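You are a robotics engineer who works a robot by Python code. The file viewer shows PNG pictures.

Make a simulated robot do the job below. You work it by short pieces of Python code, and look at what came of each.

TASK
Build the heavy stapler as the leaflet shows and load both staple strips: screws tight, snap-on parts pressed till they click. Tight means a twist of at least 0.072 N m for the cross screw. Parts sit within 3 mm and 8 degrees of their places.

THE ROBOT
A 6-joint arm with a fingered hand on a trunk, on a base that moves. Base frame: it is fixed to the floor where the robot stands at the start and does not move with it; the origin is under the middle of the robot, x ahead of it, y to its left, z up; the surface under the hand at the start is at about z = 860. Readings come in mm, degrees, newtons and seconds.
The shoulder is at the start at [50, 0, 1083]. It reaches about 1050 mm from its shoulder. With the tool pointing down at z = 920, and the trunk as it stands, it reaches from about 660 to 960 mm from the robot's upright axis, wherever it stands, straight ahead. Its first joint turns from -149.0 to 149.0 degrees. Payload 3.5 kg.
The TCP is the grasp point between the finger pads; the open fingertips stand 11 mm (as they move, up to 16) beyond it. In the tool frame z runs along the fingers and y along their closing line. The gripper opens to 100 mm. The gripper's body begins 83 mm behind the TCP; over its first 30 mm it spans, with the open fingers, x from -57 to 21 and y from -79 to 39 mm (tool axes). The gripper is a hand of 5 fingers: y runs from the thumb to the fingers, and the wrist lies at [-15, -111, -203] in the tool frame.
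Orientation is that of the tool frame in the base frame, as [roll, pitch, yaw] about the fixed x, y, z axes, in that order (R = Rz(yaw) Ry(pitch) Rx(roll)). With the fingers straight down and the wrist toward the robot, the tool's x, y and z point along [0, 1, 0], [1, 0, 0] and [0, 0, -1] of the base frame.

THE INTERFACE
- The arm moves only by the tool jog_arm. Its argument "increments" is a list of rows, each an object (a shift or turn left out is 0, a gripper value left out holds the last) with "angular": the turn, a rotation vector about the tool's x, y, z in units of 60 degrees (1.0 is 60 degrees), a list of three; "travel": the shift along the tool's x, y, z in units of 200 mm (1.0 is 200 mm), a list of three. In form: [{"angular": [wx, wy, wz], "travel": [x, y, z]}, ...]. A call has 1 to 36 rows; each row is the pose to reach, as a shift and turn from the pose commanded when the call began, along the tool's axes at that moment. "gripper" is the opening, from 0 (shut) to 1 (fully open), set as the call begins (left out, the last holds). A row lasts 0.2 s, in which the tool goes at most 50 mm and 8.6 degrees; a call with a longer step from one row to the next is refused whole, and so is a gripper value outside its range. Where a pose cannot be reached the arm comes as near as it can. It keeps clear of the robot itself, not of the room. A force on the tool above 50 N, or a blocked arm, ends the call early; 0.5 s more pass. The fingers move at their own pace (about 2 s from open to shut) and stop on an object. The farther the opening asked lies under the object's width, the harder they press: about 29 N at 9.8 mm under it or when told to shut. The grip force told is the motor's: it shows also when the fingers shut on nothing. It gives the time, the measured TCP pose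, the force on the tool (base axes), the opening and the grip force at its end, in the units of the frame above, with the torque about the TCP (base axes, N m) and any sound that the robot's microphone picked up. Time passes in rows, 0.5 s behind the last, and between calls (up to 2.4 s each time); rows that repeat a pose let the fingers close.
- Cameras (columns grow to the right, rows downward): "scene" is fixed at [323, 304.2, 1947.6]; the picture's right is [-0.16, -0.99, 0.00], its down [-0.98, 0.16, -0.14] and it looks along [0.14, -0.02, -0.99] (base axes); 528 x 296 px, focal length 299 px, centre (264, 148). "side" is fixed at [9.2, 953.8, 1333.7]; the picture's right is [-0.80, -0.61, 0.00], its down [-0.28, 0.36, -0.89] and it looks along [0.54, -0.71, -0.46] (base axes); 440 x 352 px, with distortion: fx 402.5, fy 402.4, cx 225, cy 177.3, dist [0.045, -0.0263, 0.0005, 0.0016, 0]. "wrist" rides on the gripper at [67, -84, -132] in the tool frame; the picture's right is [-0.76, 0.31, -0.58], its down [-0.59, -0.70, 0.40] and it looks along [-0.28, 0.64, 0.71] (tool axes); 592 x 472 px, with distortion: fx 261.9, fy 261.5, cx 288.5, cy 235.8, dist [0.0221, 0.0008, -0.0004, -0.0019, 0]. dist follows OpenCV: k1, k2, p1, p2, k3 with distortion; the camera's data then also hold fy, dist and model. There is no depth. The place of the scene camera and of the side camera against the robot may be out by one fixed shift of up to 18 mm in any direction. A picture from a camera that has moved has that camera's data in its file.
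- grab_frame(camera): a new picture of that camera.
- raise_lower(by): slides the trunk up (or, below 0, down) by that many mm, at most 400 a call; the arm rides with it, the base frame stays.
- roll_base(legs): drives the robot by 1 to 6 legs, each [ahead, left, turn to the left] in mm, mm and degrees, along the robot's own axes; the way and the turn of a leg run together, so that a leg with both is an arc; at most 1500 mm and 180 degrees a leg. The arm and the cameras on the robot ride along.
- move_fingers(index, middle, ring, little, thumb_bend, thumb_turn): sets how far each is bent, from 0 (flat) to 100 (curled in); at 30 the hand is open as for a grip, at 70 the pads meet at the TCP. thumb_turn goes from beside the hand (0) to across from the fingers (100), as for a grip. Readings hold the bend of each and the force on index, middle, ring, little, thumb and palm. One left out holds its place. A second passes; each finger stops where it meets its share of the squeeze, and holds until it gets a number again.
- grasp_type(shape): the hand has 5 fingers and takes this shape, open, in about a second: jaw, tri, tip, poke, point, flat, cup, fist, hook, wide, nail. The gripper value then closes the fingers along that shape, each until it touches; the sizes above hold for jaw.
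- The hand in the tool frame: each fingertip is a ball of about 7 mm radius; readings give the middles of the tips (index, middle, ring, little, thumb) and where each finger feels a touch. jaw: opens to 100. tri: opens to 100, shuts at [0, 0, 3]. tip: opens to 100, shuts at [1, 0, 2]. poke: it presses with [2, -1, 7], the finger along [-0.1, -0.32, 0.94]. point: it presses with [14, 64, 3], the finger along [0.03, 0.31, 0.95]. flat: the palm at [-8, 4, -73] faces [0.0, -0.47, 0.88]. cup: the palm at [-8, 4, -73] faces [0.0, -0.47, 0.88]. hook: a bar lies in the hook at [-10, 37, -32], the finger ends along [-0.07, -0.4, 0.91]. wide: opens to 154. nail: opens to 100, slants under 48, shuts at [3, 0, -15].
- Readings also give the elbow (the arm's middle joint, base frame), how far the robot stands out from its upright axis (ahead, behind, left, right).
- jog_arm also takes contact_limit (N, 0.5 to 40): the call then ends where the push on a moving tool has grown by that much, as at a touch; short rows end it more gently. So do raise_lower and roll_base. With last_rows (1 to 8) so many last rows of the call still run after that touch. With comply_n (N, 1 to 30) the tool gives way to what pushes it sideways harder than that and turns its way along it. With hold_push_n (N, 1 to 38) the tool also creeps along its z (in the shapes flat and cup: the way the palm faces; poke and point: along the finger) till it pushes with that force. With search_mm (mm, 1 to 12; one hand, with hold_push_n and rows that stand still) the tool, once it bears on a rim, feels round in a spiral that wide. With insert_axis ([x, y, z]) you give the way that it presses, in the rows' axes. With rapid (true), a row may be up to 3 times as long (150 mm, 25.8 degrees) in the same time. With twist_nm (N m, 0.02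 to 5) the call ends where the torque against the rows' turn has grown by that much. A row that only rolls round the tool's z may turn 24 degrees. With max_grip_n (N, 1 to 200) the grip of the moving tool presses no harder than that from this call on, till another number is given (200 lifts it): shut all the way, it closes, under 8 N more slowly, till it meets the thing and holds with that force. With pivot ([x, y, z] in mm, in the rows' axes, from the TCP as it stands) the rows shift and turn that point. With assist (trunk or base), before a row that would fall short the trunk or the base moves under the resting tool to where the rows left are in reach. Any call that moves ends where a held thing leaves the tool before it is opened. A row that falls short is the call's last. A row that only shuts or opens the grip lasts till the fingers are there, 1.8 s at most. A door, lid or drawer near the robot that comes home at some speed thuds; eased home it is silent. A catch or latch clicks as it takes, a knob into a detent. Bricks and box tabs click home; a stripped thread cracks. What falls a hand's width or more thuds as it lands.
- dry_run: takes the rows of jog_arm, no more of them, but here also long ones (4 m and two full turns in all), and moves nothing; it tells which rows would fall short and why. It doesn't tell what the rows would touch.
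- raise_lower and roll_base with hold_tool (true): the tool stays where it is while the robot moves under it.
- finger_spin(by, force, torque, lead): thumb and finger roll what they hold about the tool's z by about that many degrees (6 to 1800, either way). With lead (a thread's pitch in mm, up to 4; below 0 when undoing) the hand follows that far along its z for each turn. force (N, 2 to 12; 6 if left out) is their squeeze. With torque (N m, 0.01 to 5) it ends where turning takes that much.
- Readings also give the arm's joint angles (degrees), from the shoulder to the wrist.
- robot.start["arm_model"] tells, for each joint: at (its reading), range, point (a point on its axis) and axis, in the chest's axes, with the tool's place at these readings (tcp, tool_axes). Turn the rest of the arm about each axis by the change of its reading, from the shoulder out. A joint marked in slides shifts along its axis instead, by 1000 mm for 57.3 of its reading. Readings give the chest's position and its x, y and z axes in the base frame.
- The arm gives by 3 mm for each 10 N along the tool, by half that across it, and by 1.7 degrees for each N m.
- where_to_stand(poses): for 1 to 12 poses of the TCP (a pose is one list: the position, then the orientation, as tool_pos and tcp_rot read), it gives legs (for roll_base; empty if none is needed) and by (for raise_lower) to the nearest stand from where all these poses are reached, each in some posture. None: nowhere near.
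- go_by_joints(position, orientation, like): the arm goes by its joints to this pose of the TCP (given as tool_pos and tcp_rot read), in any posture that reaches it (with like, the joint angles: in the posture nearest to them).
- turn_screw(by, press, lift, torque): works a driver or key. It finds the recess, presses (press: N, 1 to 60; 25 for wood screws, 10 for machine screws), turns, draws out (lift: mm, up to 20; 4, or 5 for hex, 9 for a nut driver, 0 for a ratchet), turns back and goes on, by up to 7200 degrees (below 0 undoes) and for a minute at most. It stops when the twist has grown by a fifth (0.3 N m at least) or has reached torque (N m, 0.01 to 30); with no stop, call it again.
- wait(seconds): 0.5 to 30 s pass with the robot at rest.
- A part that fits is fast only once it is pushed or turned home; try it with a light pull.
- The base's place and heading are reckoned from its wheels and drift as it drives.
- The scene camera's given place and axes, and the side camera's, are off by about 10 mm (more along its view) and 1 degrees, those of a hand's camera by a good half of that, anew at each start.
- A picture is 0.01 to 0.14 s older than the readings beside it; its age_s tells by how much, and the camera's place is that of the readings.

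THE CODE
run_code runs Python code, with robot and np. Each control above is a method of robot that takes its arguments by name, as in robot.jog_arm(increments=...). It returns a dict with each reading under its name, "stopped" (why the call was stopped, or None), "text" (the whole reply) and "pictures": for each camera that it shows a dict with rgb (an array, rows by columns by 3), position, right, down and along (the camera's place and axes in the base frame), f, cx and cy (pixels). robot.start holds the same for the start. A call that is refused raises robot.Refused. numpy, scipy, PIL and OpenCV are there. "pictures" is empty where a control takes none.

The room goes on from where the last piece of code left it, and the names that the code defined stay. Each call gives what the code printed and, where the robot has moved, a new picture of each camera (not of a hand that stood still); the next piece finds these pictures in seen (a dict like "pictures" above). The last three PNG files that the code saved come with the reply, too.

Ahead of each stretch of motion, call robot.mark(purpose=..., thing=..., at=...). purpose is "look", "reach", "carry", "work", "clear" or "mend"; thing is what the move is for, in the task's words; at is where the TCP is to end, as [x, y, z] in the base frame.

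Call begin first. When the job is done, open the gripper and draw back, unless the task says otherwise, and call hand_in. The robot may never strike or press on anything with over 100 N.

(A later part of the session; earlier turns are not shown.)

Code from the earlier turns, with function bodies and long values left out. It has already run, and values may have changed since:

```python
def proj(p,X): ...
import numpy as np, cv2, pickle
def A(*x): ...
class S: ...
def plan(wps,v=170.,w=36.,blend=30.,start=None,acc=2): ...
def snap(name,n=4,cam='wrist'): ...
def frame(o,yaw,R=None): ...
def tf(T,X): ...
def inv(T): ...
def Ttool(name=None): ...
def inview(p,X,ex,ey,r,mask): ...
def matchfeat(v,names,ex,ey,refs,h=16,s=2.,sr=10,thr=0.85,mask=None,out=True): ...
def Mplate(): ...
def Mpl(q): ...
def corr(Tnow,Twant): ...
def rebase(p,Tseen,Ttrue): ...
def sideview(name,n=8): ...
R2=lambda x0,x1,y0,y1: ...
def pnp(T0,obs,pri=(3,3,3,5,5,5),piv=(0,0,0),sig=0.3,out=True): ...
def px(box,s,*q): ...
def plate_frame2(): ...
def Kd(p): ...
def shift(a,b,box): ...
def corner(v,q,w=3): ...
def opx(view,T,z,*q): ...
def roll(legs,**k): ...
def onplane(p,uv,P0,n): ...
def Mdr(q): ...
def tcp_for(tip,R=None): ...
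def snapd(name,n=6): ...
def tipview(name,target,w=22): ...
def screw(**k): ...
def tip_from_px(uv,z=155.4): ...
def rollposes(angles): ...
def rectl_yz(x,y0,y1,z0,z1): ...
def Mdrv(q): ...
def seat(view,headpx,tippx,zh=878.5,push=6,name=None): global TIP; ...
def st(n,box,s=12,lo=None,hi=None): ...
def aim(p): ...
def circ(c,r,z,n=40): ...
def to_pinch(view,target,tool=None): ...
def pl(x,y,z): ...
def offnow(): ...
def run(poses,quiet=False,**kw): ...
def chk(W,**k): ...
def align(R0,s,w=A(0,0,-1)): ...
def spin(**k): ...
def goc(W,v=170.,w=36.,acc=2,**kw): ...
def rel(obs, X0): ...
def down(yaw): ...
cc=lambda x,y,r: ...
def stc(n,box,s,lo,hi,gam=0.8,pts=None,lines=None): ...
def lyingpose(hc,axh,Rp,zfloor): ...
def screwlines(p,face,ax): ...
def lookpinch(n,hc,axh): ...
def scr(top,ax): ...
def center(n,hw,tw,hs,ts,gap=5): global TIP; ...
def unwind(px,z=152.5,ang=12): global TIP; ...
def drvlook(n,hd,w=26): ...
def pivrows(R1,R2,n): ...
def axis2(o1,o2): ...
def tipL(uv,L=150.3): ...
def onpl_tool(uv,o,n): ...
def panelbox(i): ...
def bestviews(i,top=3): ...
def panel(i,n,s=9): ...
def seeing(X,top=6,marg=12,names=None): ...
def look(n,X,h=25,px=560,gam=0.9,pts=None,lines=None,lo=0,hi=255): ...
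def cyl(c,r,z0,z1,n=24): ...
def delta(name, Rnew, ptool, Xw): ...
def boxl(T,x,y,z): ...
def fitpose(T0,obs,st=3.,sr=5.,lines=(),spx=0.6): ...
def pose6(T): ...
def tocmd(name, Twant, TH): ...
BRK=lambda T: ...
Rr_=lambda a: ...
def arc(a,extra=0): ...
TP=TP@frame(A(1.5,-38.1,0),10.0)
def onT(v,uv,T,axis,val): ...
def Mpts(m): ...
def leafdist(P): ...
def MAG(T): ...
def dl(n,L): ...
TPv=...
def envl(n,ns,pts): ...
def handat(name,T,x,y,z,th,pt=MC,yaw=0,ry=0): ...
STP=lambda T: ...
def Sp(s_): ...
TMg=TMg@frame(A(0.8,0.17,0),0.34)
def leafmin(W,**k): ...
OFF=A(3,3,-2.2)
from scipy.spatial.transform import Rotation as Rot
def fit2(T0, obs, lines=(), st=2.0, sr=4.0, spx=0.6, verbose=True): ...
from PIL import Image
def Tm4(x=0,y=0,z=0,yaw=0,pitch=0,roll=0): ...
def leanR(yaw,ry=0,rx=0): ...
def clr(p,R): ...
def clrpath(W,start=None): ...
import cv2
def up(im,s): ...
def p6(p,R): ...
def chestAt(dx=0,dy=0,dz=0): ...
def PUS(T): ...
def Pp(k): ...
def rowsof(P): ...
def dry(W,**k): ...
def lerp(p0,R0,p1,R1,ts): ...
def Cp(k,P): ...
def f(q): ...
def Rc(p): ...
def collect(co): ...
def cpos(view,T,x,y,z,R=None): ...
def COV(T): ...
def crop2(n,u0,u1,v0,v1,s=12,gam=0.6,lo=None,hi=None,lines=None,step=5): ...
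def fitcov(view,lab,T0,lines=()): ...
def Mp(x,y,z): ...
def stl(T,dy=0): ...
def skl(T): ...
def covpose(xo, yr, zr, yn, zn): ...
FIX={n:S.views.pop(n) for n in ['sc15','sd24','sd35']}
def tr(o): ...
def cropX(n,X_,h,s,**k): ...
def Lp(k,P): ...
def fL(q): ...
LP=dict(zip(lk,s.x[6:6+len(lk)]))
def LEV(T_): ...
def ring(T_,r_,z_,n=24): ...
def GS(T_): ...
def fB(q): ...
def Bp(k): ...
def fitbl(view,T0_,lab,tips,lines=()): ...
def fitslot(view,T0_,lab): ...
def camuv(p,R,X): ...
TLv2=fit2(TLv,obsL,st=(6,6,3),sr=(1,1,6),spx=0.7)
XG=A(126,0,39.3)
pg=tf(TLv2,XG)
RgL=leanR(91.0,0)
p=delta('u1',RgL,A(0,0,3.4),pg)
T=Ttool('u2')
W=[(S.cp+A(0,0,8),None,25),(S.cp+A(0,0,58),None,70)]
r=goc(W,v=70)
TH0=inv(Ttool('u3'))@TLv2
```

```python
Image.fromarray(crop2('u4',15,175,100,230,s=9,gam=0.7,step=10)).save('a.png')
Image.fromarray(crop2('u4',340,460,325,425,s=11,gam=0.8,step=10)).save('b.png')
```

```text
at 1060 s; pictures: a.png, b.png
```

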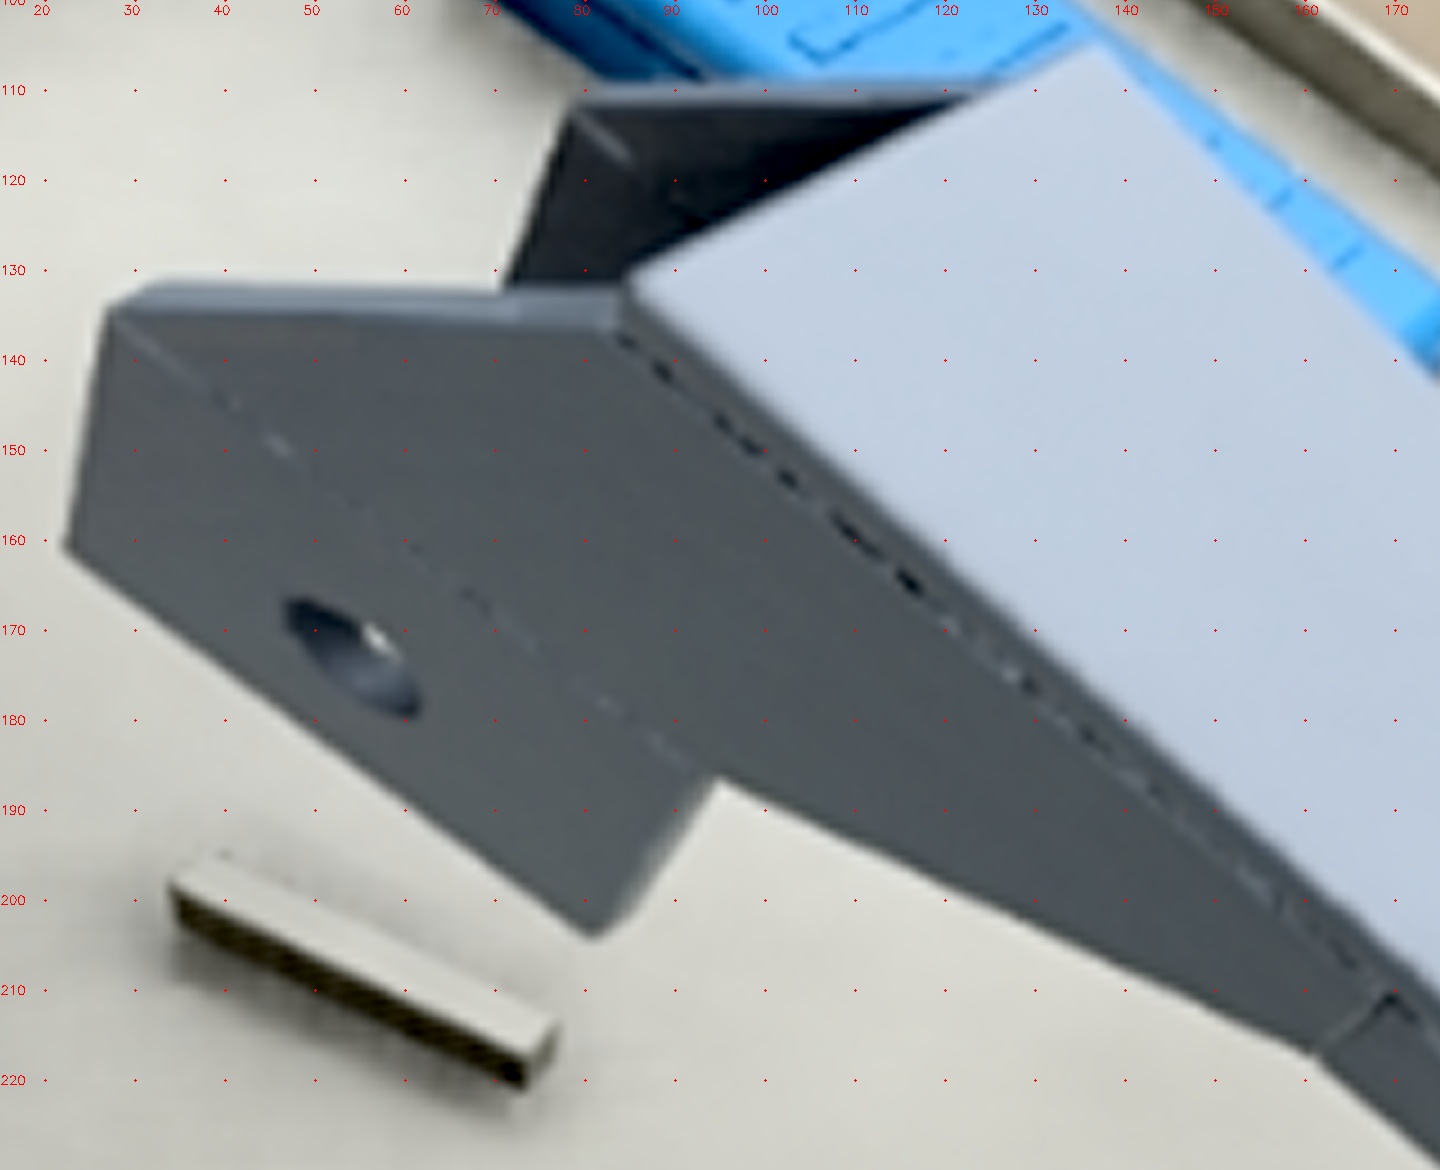

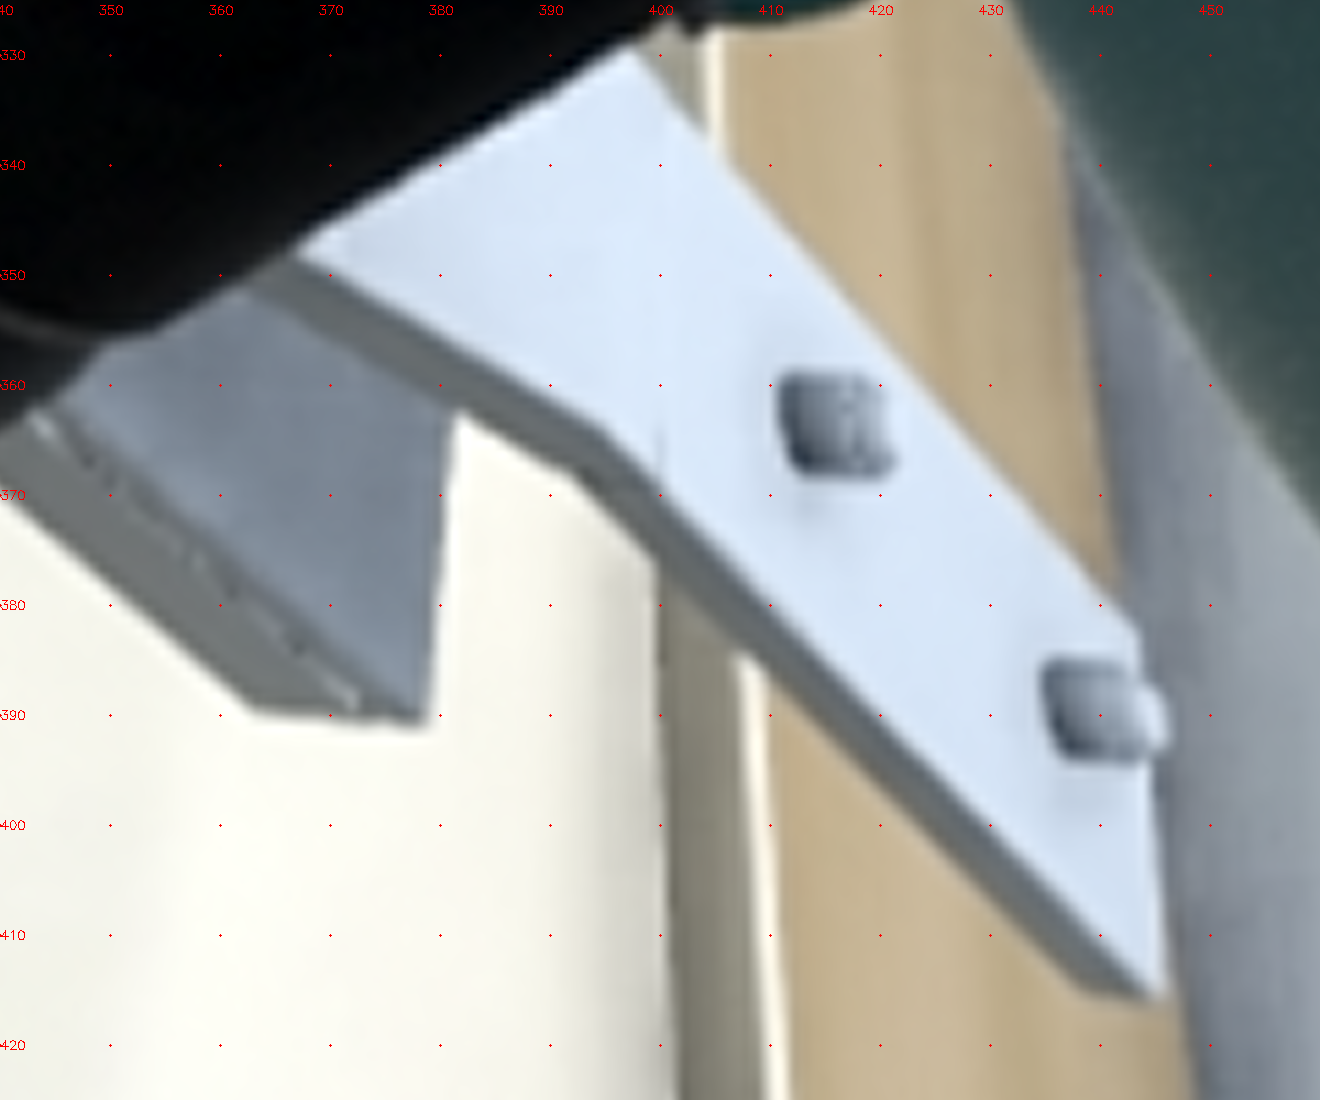

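```python
n='u4'
obs4=[(n,Lp('A',LP),(21.7,161)),(n,Lp('B',LP),(80.5,204.7)),(n,Lp('C',LP),(92,186.8)),(n,Lp('D',LP),(26.8,134.3)),(n,Lp('D+',LP),(82.5,109)),
(n,Lp('E',LP),(84.5,131.3)),(n,Lp('E+',LP),(136.8,104.3)),(n,Lp('H',LP),(54.2,173)),(n,Lp('T',LP),(446,416.3)),(n,Lp('T+',LP),(443.5,382.3)),(n,Lp('G',LP),(378.8,391.2)),(n,Lp('Gb',LP),(363.2,389.8)),(n,Lp('F',LP),(161,217.3))]
TL4=fit2(Ttool('u4')@TH0,obs4,st=(3,3,3),sr=(2,2,2),spx=0.7)
THL=inv(Ttool('u4'))@TL4
print(pose6(TL4)); print(THL.round(3)); print(tf(inv(THL),np.array([t for t in S.last['touch'] if t is not None])).round(1))
# carry plan
TLw=TMg@Tm4(0,0,12)
hov=TMg@Tm4(0,0,12+45)
ph,Rh=tocmd('u4',hov,THL)
print(ph,np.degrees(Rot.from_matrix(down(8).T@Rh).as_rotvec()))
LPTS=np.array([Lp(k+s_,LP) for k in ['A','B','D','E','G','Gb','T','R1','F'] for s_ in ('','+')]+[(x,s_*14.4,z) for x in range(20,240,20) for s_ in (-1,1) for z in (33,46)])
def heldpath(W,TH,PTS,start=None):
    P=plan(W,start=start) if start is not None else plan(W); out=[]
    for p,R in P:
        X=tf(frame(p+OFF,0,R)@TH,PTS); Xm=tf(inv(TMg),X)
        over=(Xm[:,0]>-35)&(Xm[:,0]<245)&(abs(Xm[:,1])<35)
        out.append((p.round(),round(leafdist(X).min()),round(X[:,2].min()),round(Xm[over,2].min()) if over.any() else None, Xm[0].round()))
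    return out
W=[(A(520,190,1000),leanR(55,-5)),(A(425,330,1030),leanR(15,-10)),(A(398,500,1030),Rh),(ph+A(0,0,22),Rh),(ph,Rh)]
print(dry(W)[:100],clrpath(W))
for o in heldpath(W,THL,LPTS): print(o)
```

```text
dq [-1.78  0.08 -0.15  0.29  0.33 -0.97] sd [0.11 0.25 0.48 0.32 0.13 0.12] res [-0.   0.1  0.6  0.2  0.8 -0.3 -0.5  0.1 -0.   0.7 -0.1 -0.4 -0.3 -0.2 -0.4 -0.1 -0.3  0.1 -0.3  0.3  0.2  0.1  0.2 -0.3  0.2  0.1]
[471.37 162.76 938.24  -0.21  11.43  -0.15]
[[ -0.98  -0.02  -0.19 130.01]
 [ -0.02   1.     0.     0.09]
 [  0.19   0.01  -0.98  17.4 ]
 [  0.     0.     0.     1.  ]]
[[118.5  13.9  37.1]
 [132.6  13.4  40.2]
 [124.7 -14.6  39.5]]
[391.47 558.36 999.61] [ -0.03 -11.04  -1.22]
would fall short: row 9, 10, 11, 12, 13 (row 9: joint 3 at its end (1 is at the shoulder); short by  {'dmin': np.int64(467), 'dmax': np.int64(660), 'wrist': np.int64(319), 'cam': np.int64(274), 'hand': np.int64(119), 'icam': 8, 'n': 21}
(array([593., 162., 960.]), 170, 925, None, array([537.,  -2.,  35.]))
(array([583., 166., 965.]), 163, 930, None, array([519., -10.,  39.]))
(array([568., 172., 973.]), 151, 936, None, array([495., -19.,  44.]))
(array([554., 177., 981.]), 142, 942, None, array([472., -27.,  50.]))
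(array([539., 183., 989.]), 135, 948, None, array([449., -33.,  55.]))
(array([524., 191., 997.]), 128, 954, None, array([424., -37.,  61.]))
(array([ 509.,  207., 1003.]), 121, 958, None, array([393., -39.,  65.]))
(array([ 493.,  230., 1009.]), 118, 962, None, array([356., -39.,  68.]))
(array([ 476.,  254., 1014.]), 117, 965, None, array([321., -39.,  70.]))
(array([ 460.,  278., 1019.]), 117, 969, None, array([286., -36.,  73.]))
(array([ 444.,  302., 1024.]), 122, 972, None, array([254., -34.,  76.]))
(array([ 430.,  328., 1028.]), 123, 975, 78, array([223., -30.,  78.]))
(array([ 421.,  357., 1030.]), 123, 976, 79, array([192., -28.,  79.]))
(array([ 416.,  389., 1030.]), 121, 976, 78, array([159., -26.,  78.]))
(array([ 411.,  421., 1030.]), 120, 976, 78, array([126., -24.,  78.]))
(array([ 405.,  453., 1030.]), 118, 975, 77, array([ 93., -21.,  77.]))
(array([ 400.,  485., 1029.]), 117, 974, 76, array([ 60., -19.,  76.]))
(array([ 396.,  517., 1027.]), 114, 972, 73, array([ 28., -18.,  73.]))
(array([ 393.,  544., 1019.]), 109, 963, 65, array([  1., -17.,  65.]))
(array([ 392.,  557., 1007.]), 103, 952, 53, array([-12., -17.,  53.]))
(array([ 391.,  558., 1000.]), 99, 944, 46, array([-13., -16.,  46.]))
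at 1060 s; pictures: scene, wrist, side
```

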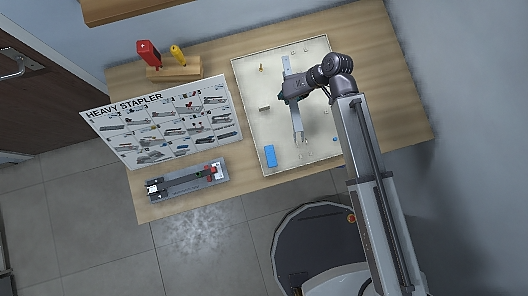

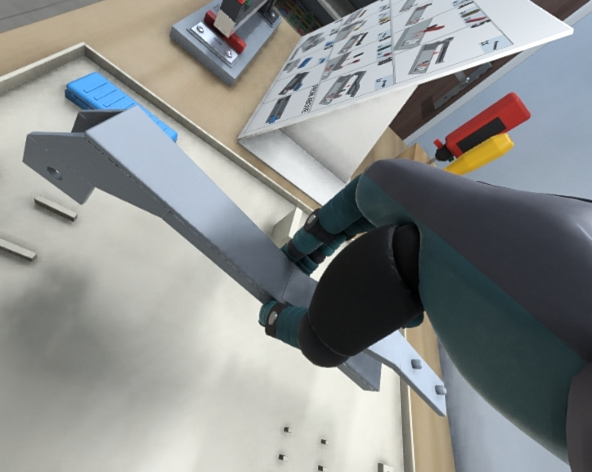

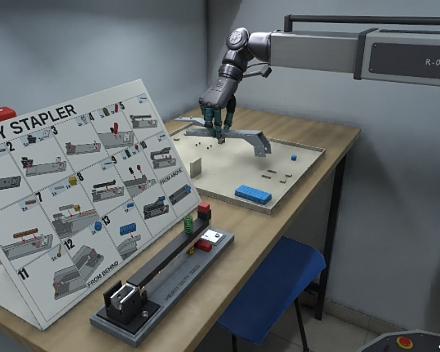

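```python
hov=TMg@Tm4(0,0,12+36)
ph,Rh=tocmd('u4',hov,THL)
W=[(A(540,200,1000),leanR(57,-5)),(A(455,345,1025),leanR(20,-10)),(A(402,495,1025),Rh),(ph+A(0,0,24),Rh),(ph,Rh,60)]
t_=dry(W); print(t_[:100],clrpath(W))
hp=heldpath(W,THL,LPTS)
print(min(o[1] for o in hp),[o[3] for o in hp])
if t_.startswith('every'):
    robot.mark(purpose='carry',thing='lever',at=(ph+OFF).round().tolist())
    r=goc(W,v=160,w=34)
    print(r['touch'])
    snapd('u5',8)
    TL5=Ttool('u5')@THL
    print(pose6(inv(TMg)@TL5))
    Image.fromarray(crop2('u5',0,200,100,300,s=7,gam=0.7,lines=LEV(TL5)+BRK(TMg),step=20)).save('a.png')
```

```text
every row is in reach
fingertips at the last pose, as now bent (base frame): [[410.0, 570.0, 984.0], {'dmin': np.int64(496), 'dmax': np.int64(661), 'wrist': np.int64(303), 'cam': np.int64(252), 'hand': np.int64(97), 'icam': 7, 'n': 21}
91 [None, None, None, None, None, None, None, None, None, 72, 73, 74, 73, 73, 72, 70, 66, 58, 48, 40, 37]
t 1065.4 pos [396.1, 562.1, 989.4] rot [180.0, 10.8, 99.2] F [-0.5, -0.2, -1.6] T [0.02, 0.04, 0.0] w 17.6 gf 29.4 stop None
    touch: [[9.1, 12.4, 4.0], [-12.3, 11.9, 4.4], -, -, [-0.2, -17.4, 3.2]] | joints allow a turn about the tool's z of: [70.0, -100.0] | stops so far: 1, the hardest at 53 N
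    meas-cmd [ 4.7   3.71 -1.21] [ 0.25 -0.05 -0.01] q [-58.3, 90.8, 0.0, 9.2, -35.0, -74.4, 50.4] chest z 1183.0
[[9.1, 12.4, 4.0], [-12.3, 11.9, 4.4], None, None, [-0.2, -17.4, 3.2]]
[-0.09  0.91 49.6   0.34  0.09  0.11]
at 1065 s; pictures: scene, wrist, side, a.png
```

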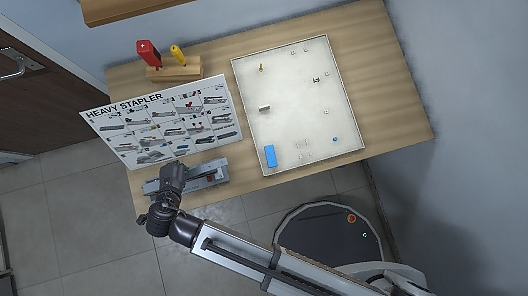

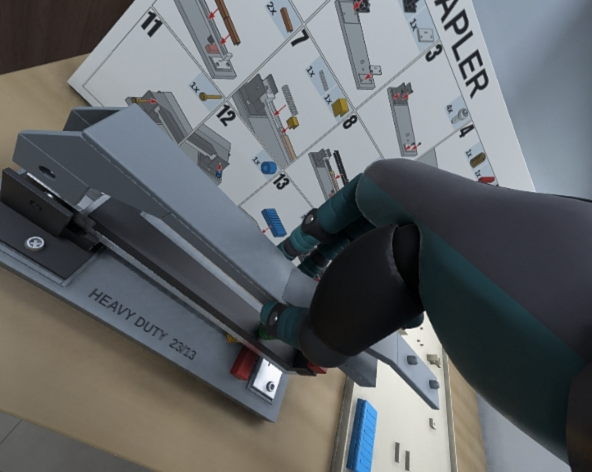

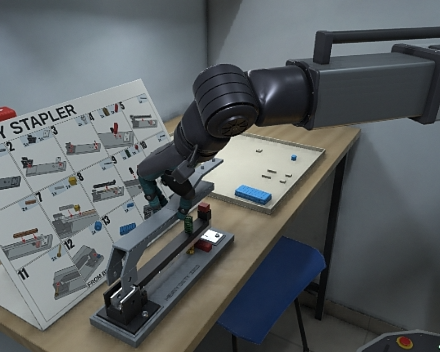

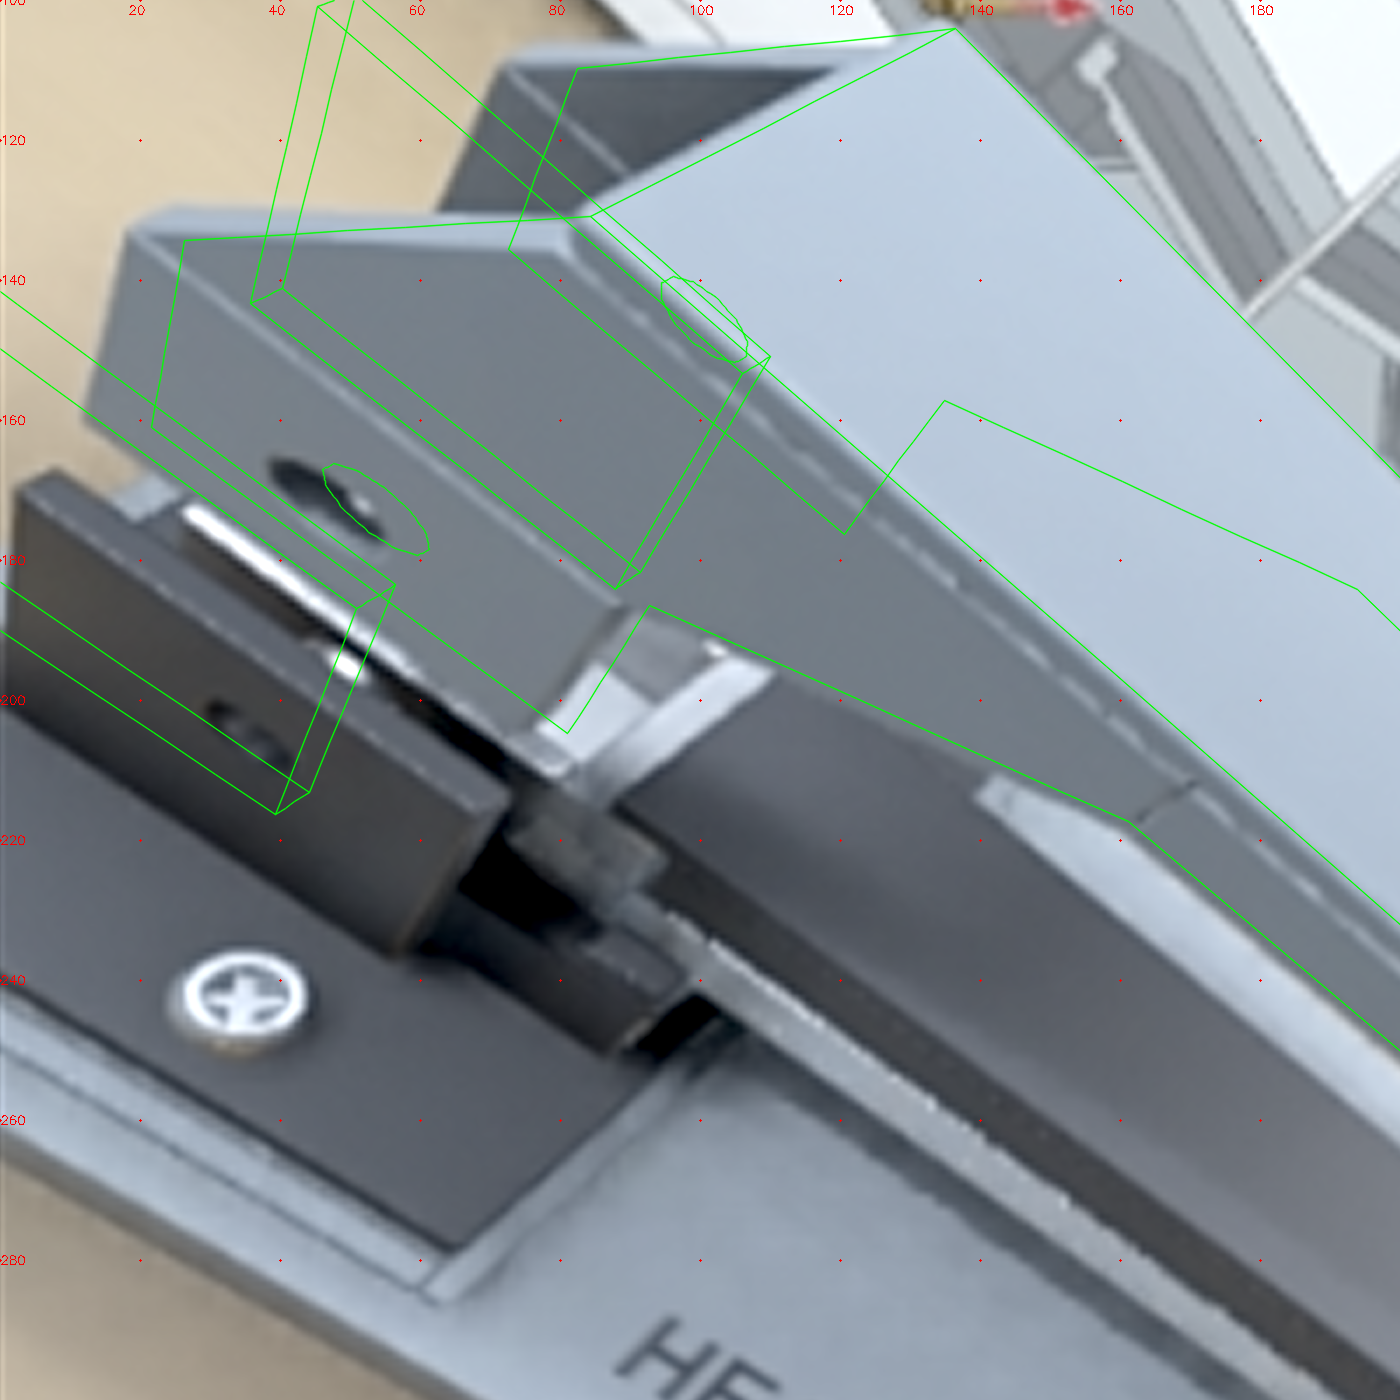

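```python
print(pose6(TP),pose6(TPv)); print(pose6(inv(TP)@TMg))
Image.fromarray(crop2('u5',0,150,95,290,s=8,gam=0.55,step=10)).save('a.png')
Image.fromarray(crop2('u5',300,460,325,425,s=9,gam=0.8,step=10)).save('b.png')
p=snap('u5s',12,'side'); FIX['u5s']=S.views.pop('u5s')
im=np.clip(FIX['u5s']['f32'][220:345,80:175],0,255)
Image.fromarray((cv2.resize((im/im.max())**0.6*255,None,fx=10,fy=10,interpolation=cv2.INTER_CUBIC)).clip(0,255).astype(np.uint8)).save('c.png')
```

```text
[375.39 675.69 876.37   0.     0.   -81.89] [377.4  672.94 876.89  -0.43   0.25 -82.27]
[-9.09  2.01 22.07 -0.43  0.25 -0.04]
at 1065 s; pictures: a.png, b.png, c.png
```

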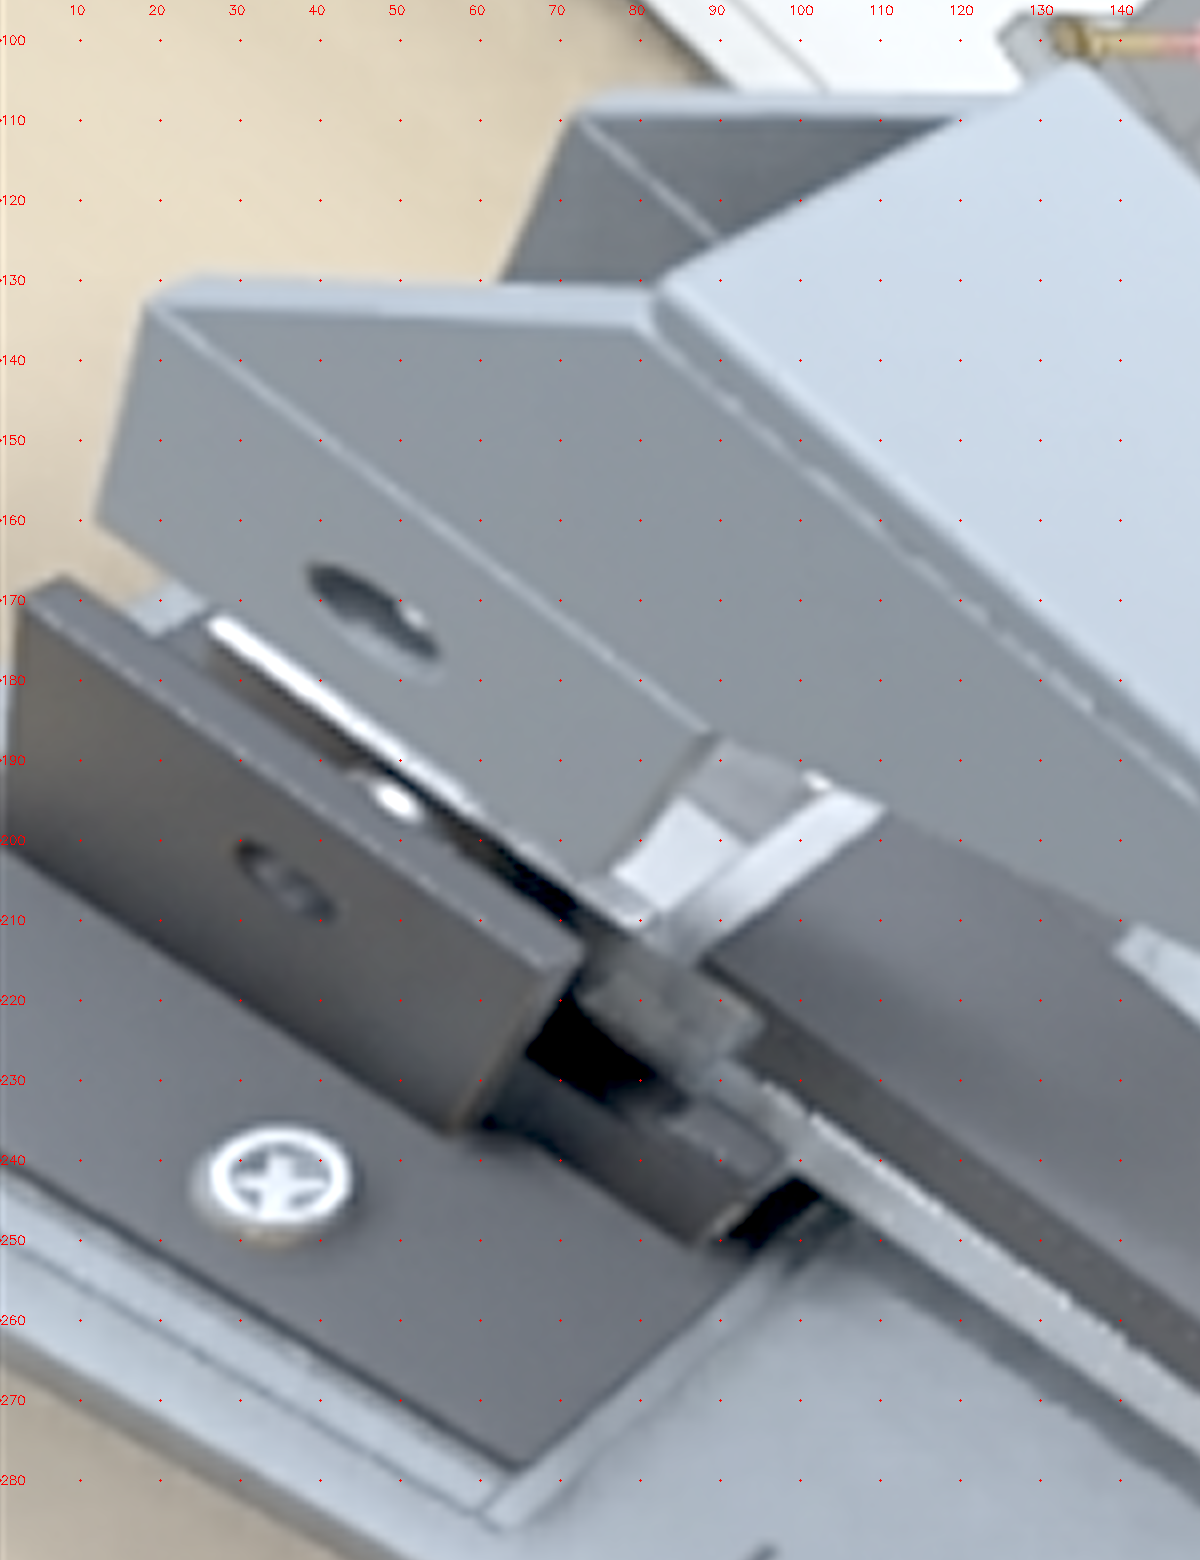

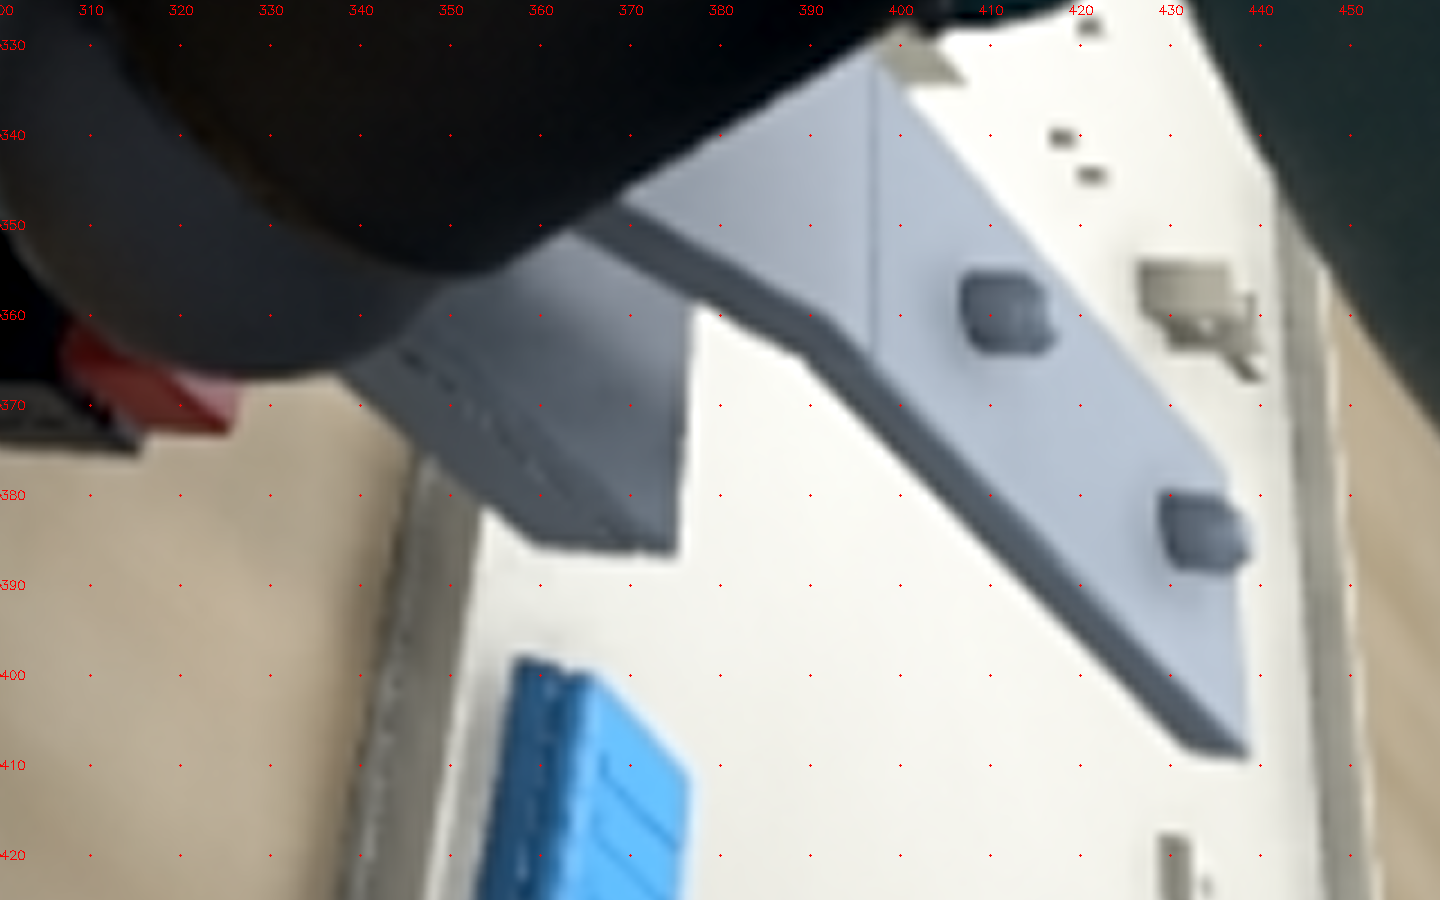

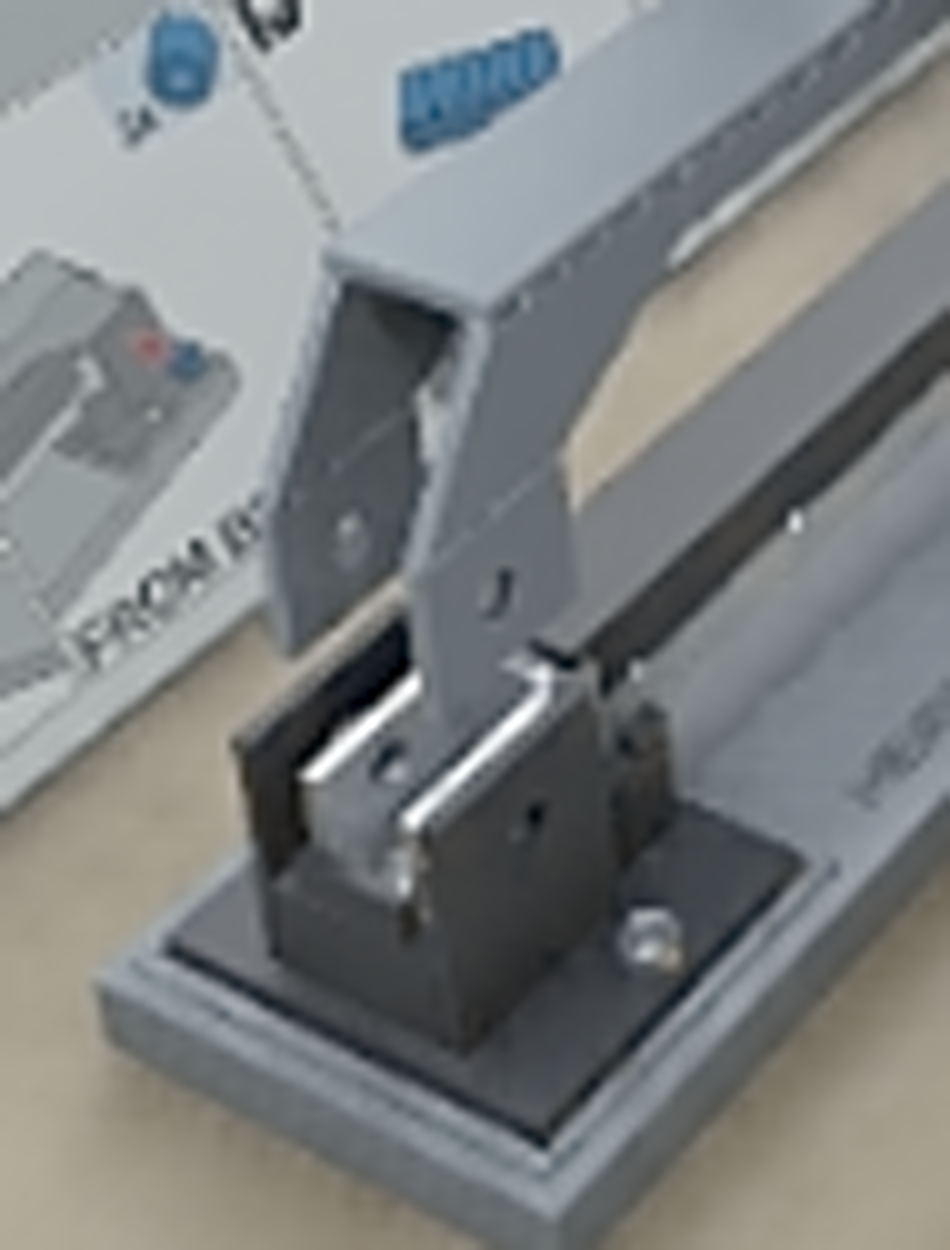

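```python
n='u5'
obs5=[(n,Lp('A',LP),(11.7,160)),(n,Lp('B',LP),(73,205)),(n,Lp('C',LP),(87.3,186.8)),(n,Lp('D',LP),(17.8,132.7)),(n,Lp('D+',LP),(76.5,106)),
(n,Lp('E',LP),(82.3,130.8)),(n,Lp('E+',LP),(134.5,102.3)),(n,Lp('H',LP),(46.5,172.5)),(n,Lp('T',LP),(438.8,409.5)),(n,Lp('T+',LP),(436.3,377.7)),(n,Lp('G',LP),(375.2,386.8)),(n,Lp('Gb',LP),(359,385.8))]
TL5=fit2(Ttool(n)@THL,obs5,st=(3,3,3),sr=(4,3,3),spx=0.7)
THL5=inv(Ttool(n))@TL5
print('touch',tf(inv(THL5),np.array([t for t in S.last['touch'] if t is not None])).round(1))
def BRM(T): return boxl(T,(-17.5,16),(15.7,18.7),(-18.3,25.3))+boxl(T,(-17.5,16),(-18.7,-15.7),(-18.3,25.3))+[tf(T,np.array([(3.4*np.cos(a_),-18.7,12+3.4*np.sin(a_)) for a_ in np.linspace(0,2*np.pi,13)]))]
obsB=[(n,(-17.5,-18.7,25.3),(2.3,170)),(n,(-17.5,-15.7,25.3),(8,166.8)),(n,(16,-18.7,25.3),(67.5,216.3)),(n,(16,-15.7,25.3),(73,213.3)),(n,(16,-18.7,-18.3),(56.3,237)),(n,(0,-18.7,12),(35.7,205.2))]
TB5=fit2(TMg,obsB,st=(3,3,1.5),sr=(0.5,0.5,0.5),spx=0.7)
print(pose6(inv(TB5)@TL5))
print('lug',onT(n,(25.3,173.2),TB5,'z',19.9),onT(n,(79.5,211),TB5,'z',19.9))
Image.fromarray(crop2('u5',0,340,90,430,s=4.4,gam=0.6,lines=LEV(TL5)+BRM(TB5)+MAG(TB5),step=1000)).save('a.png')
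```

```text
dq [-1.22 -3.32  2.69 -1.17  1.58  1.18] sd [0.14 0.28 0.57 0.34 0.15 0.13] res [-0.4 -0.2  1.7  0.2  1.  -0.1 -0.1 -0.2 -0.7  0.9 -0.4 -0.6 -0.3  0.1 -0.2 -0.1 -0.1  0.3 -0.5 -0.5 -0.4  0.5  0.5  0.1]
touch [[116.4  14.4  37.5]
 [137.3  13.7  41.8]
 [125.2 -15.5  39.6]]
dq [-0.76  1.77 -0.71  0.43 -0.12 -0.05] sd [0.32 0.42 1.05 0.39 0.38 0.38] res [-0.4  0.   0.1  0.2  0.8  0.2 -0.1 -0.1 -0.4  0.7  0.  -0.9]
[-0.43 -3.8  53.   -1.24  1.8   1.31]
lug [-13.22 -11.05  19.9 ] [ 16.38 -10.38  19.9 ]
at 1065 s; pictures: a.png
```

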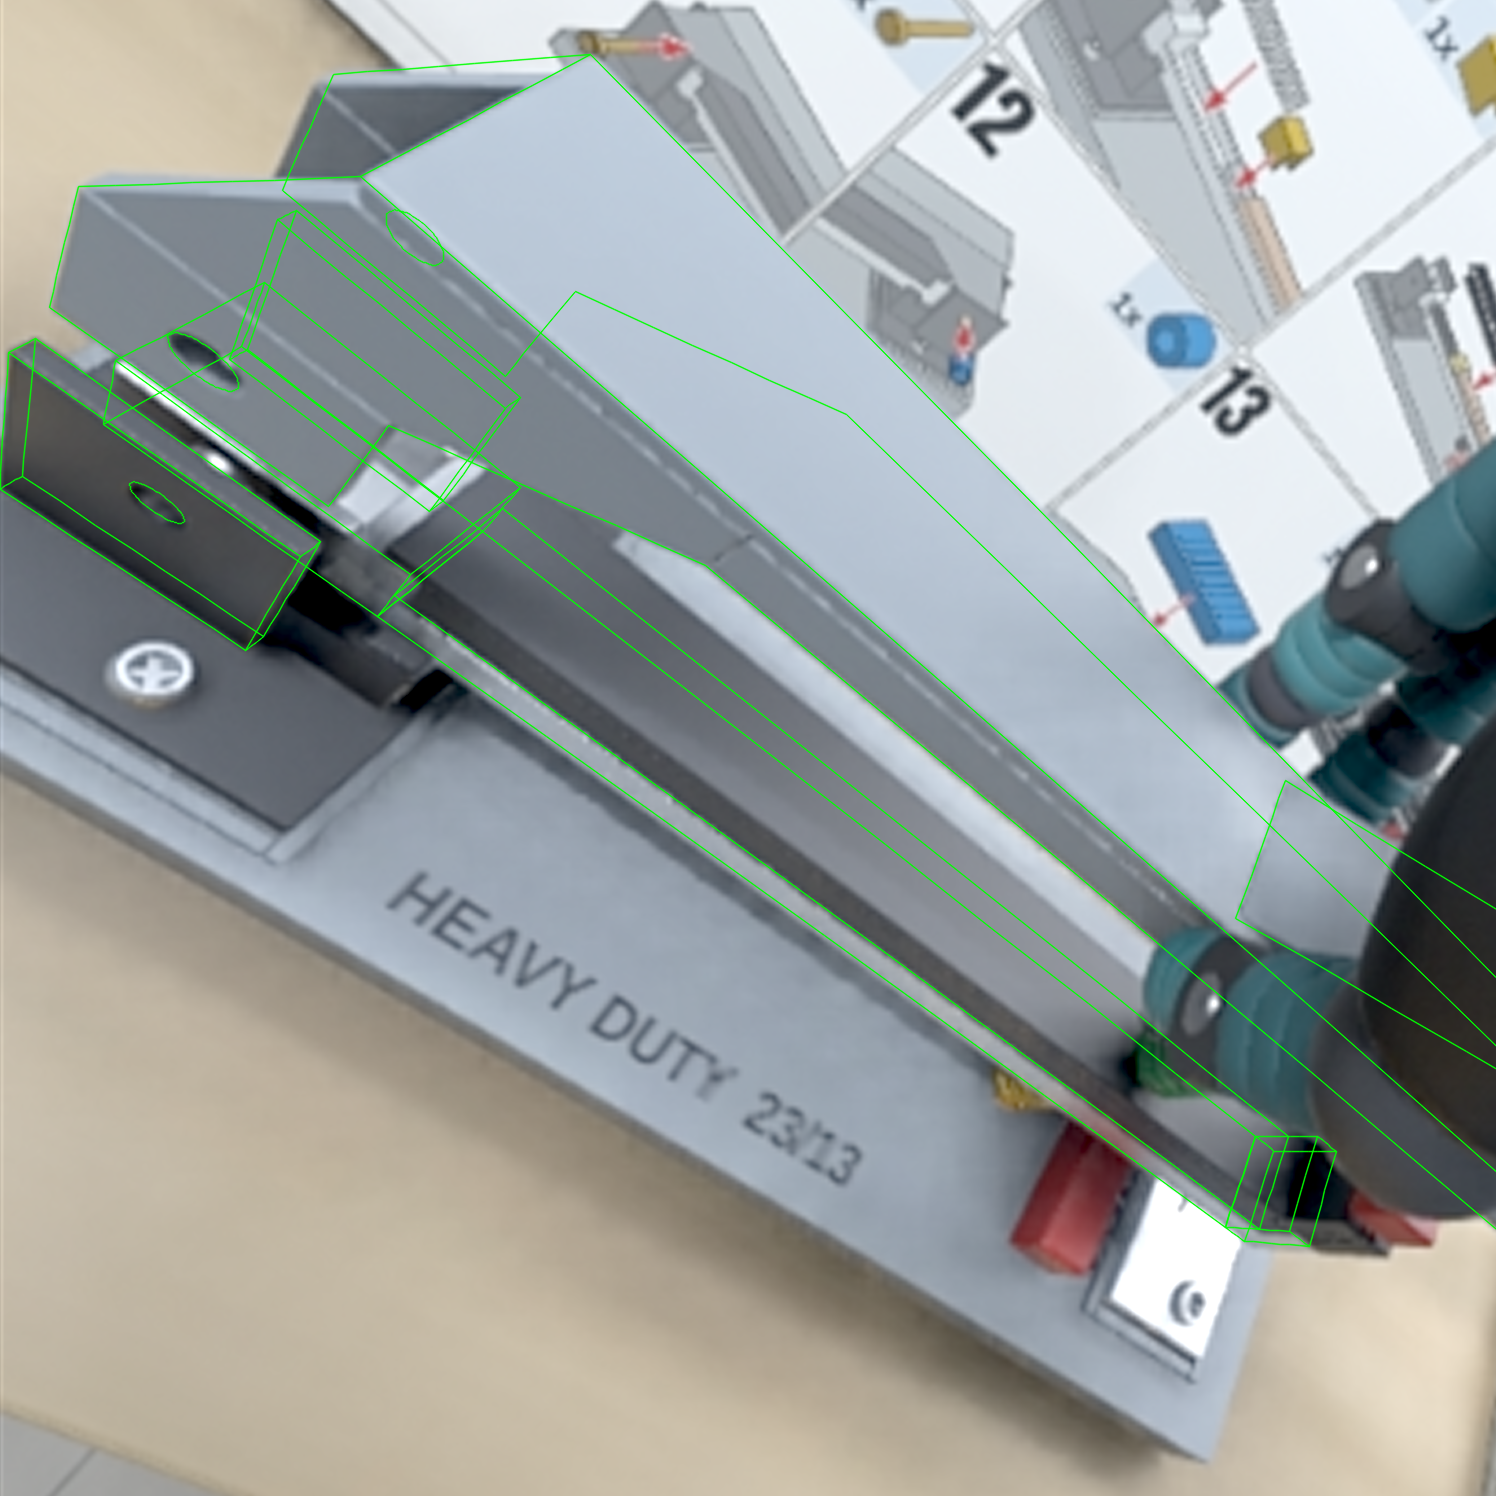

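```python
sv=FIX['u5s']; print([k for k in sv])
def sideov(sv,lines,duv,u0=80,u1=175,v0=220,v1=345,s=10,gam=0.6):
    im=sv['f32'].astype(np.float32); M=np.array([[s,0,-u0*s],[0,s,-v0*s]],np.float32)
    o=cv2.warpAffine(im,M,(int((u1-u0)*s),int((v1-v0)*s)),flags=cv2.INTER_CUBIC); o=(np.clip(o/o.max(),0,1)**gam*255).astype(np.uint8).copy()
    for L_ in lines:
        q=np.array([proj(sv,x) for x in L_])+duv; q=((q-[u0,v0])*s*16).astype(np.int32); cv2.polylines(o,[q],False,(0,255,0),1,cv2.LINE_AA,4)
    return o
c2=lambda X,Y: A(80+(X+0.5)/10-0.5,220+(Y+0.5)/10-0.5)
ob=[((0,-18.7,12),c2(530,822)),((-17.5,18.7,25.3),c2(230,740)),((-17.5,-18.7,-18.3),c2(460,1055))]
d=np.array([uv-proj(sv,tf(TB5,A(*X))) for X,uv in ob]); print(d)
duv=d.mean(0)
for k,uv in [('H',c2(497,595)),('E',c2(490,310)),('E+',c2(330,257)),('A',c2(440,722))]:
    print(k,uv-proj(sv,tf(TL5,Lp(k,LP)))-duv)
for e in np.eye(3): print(proj(sv,tf(TB5,e))-proj(sv,tf(TB5,e*0)))
Image.fromarray(sideov(sv,LEV(TL5)+BRM(TB5),duv)).save('c.png')
```

```text
['position', 'right', 'down', 'along', 'f', 'cx', 'cy', 'fy', 'dist', 'model', 'age_s', 'rgb', 'f32', 'tp', 'tR', 'tips', 'cp', 'cR']
[[-11.45  -3.14]
 [-11.72  -2.8 ]
 [-12.33  -3.96]]
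H [0.07 0.13]
E [0.28 1.13]
E+ [1.02 1.57]
A [0.02 0.38]
[ 0.46 -0.45]
[-0.53 -0.25]
[-0.07 -0.52]
at 1065 s; pictures: c.png
```

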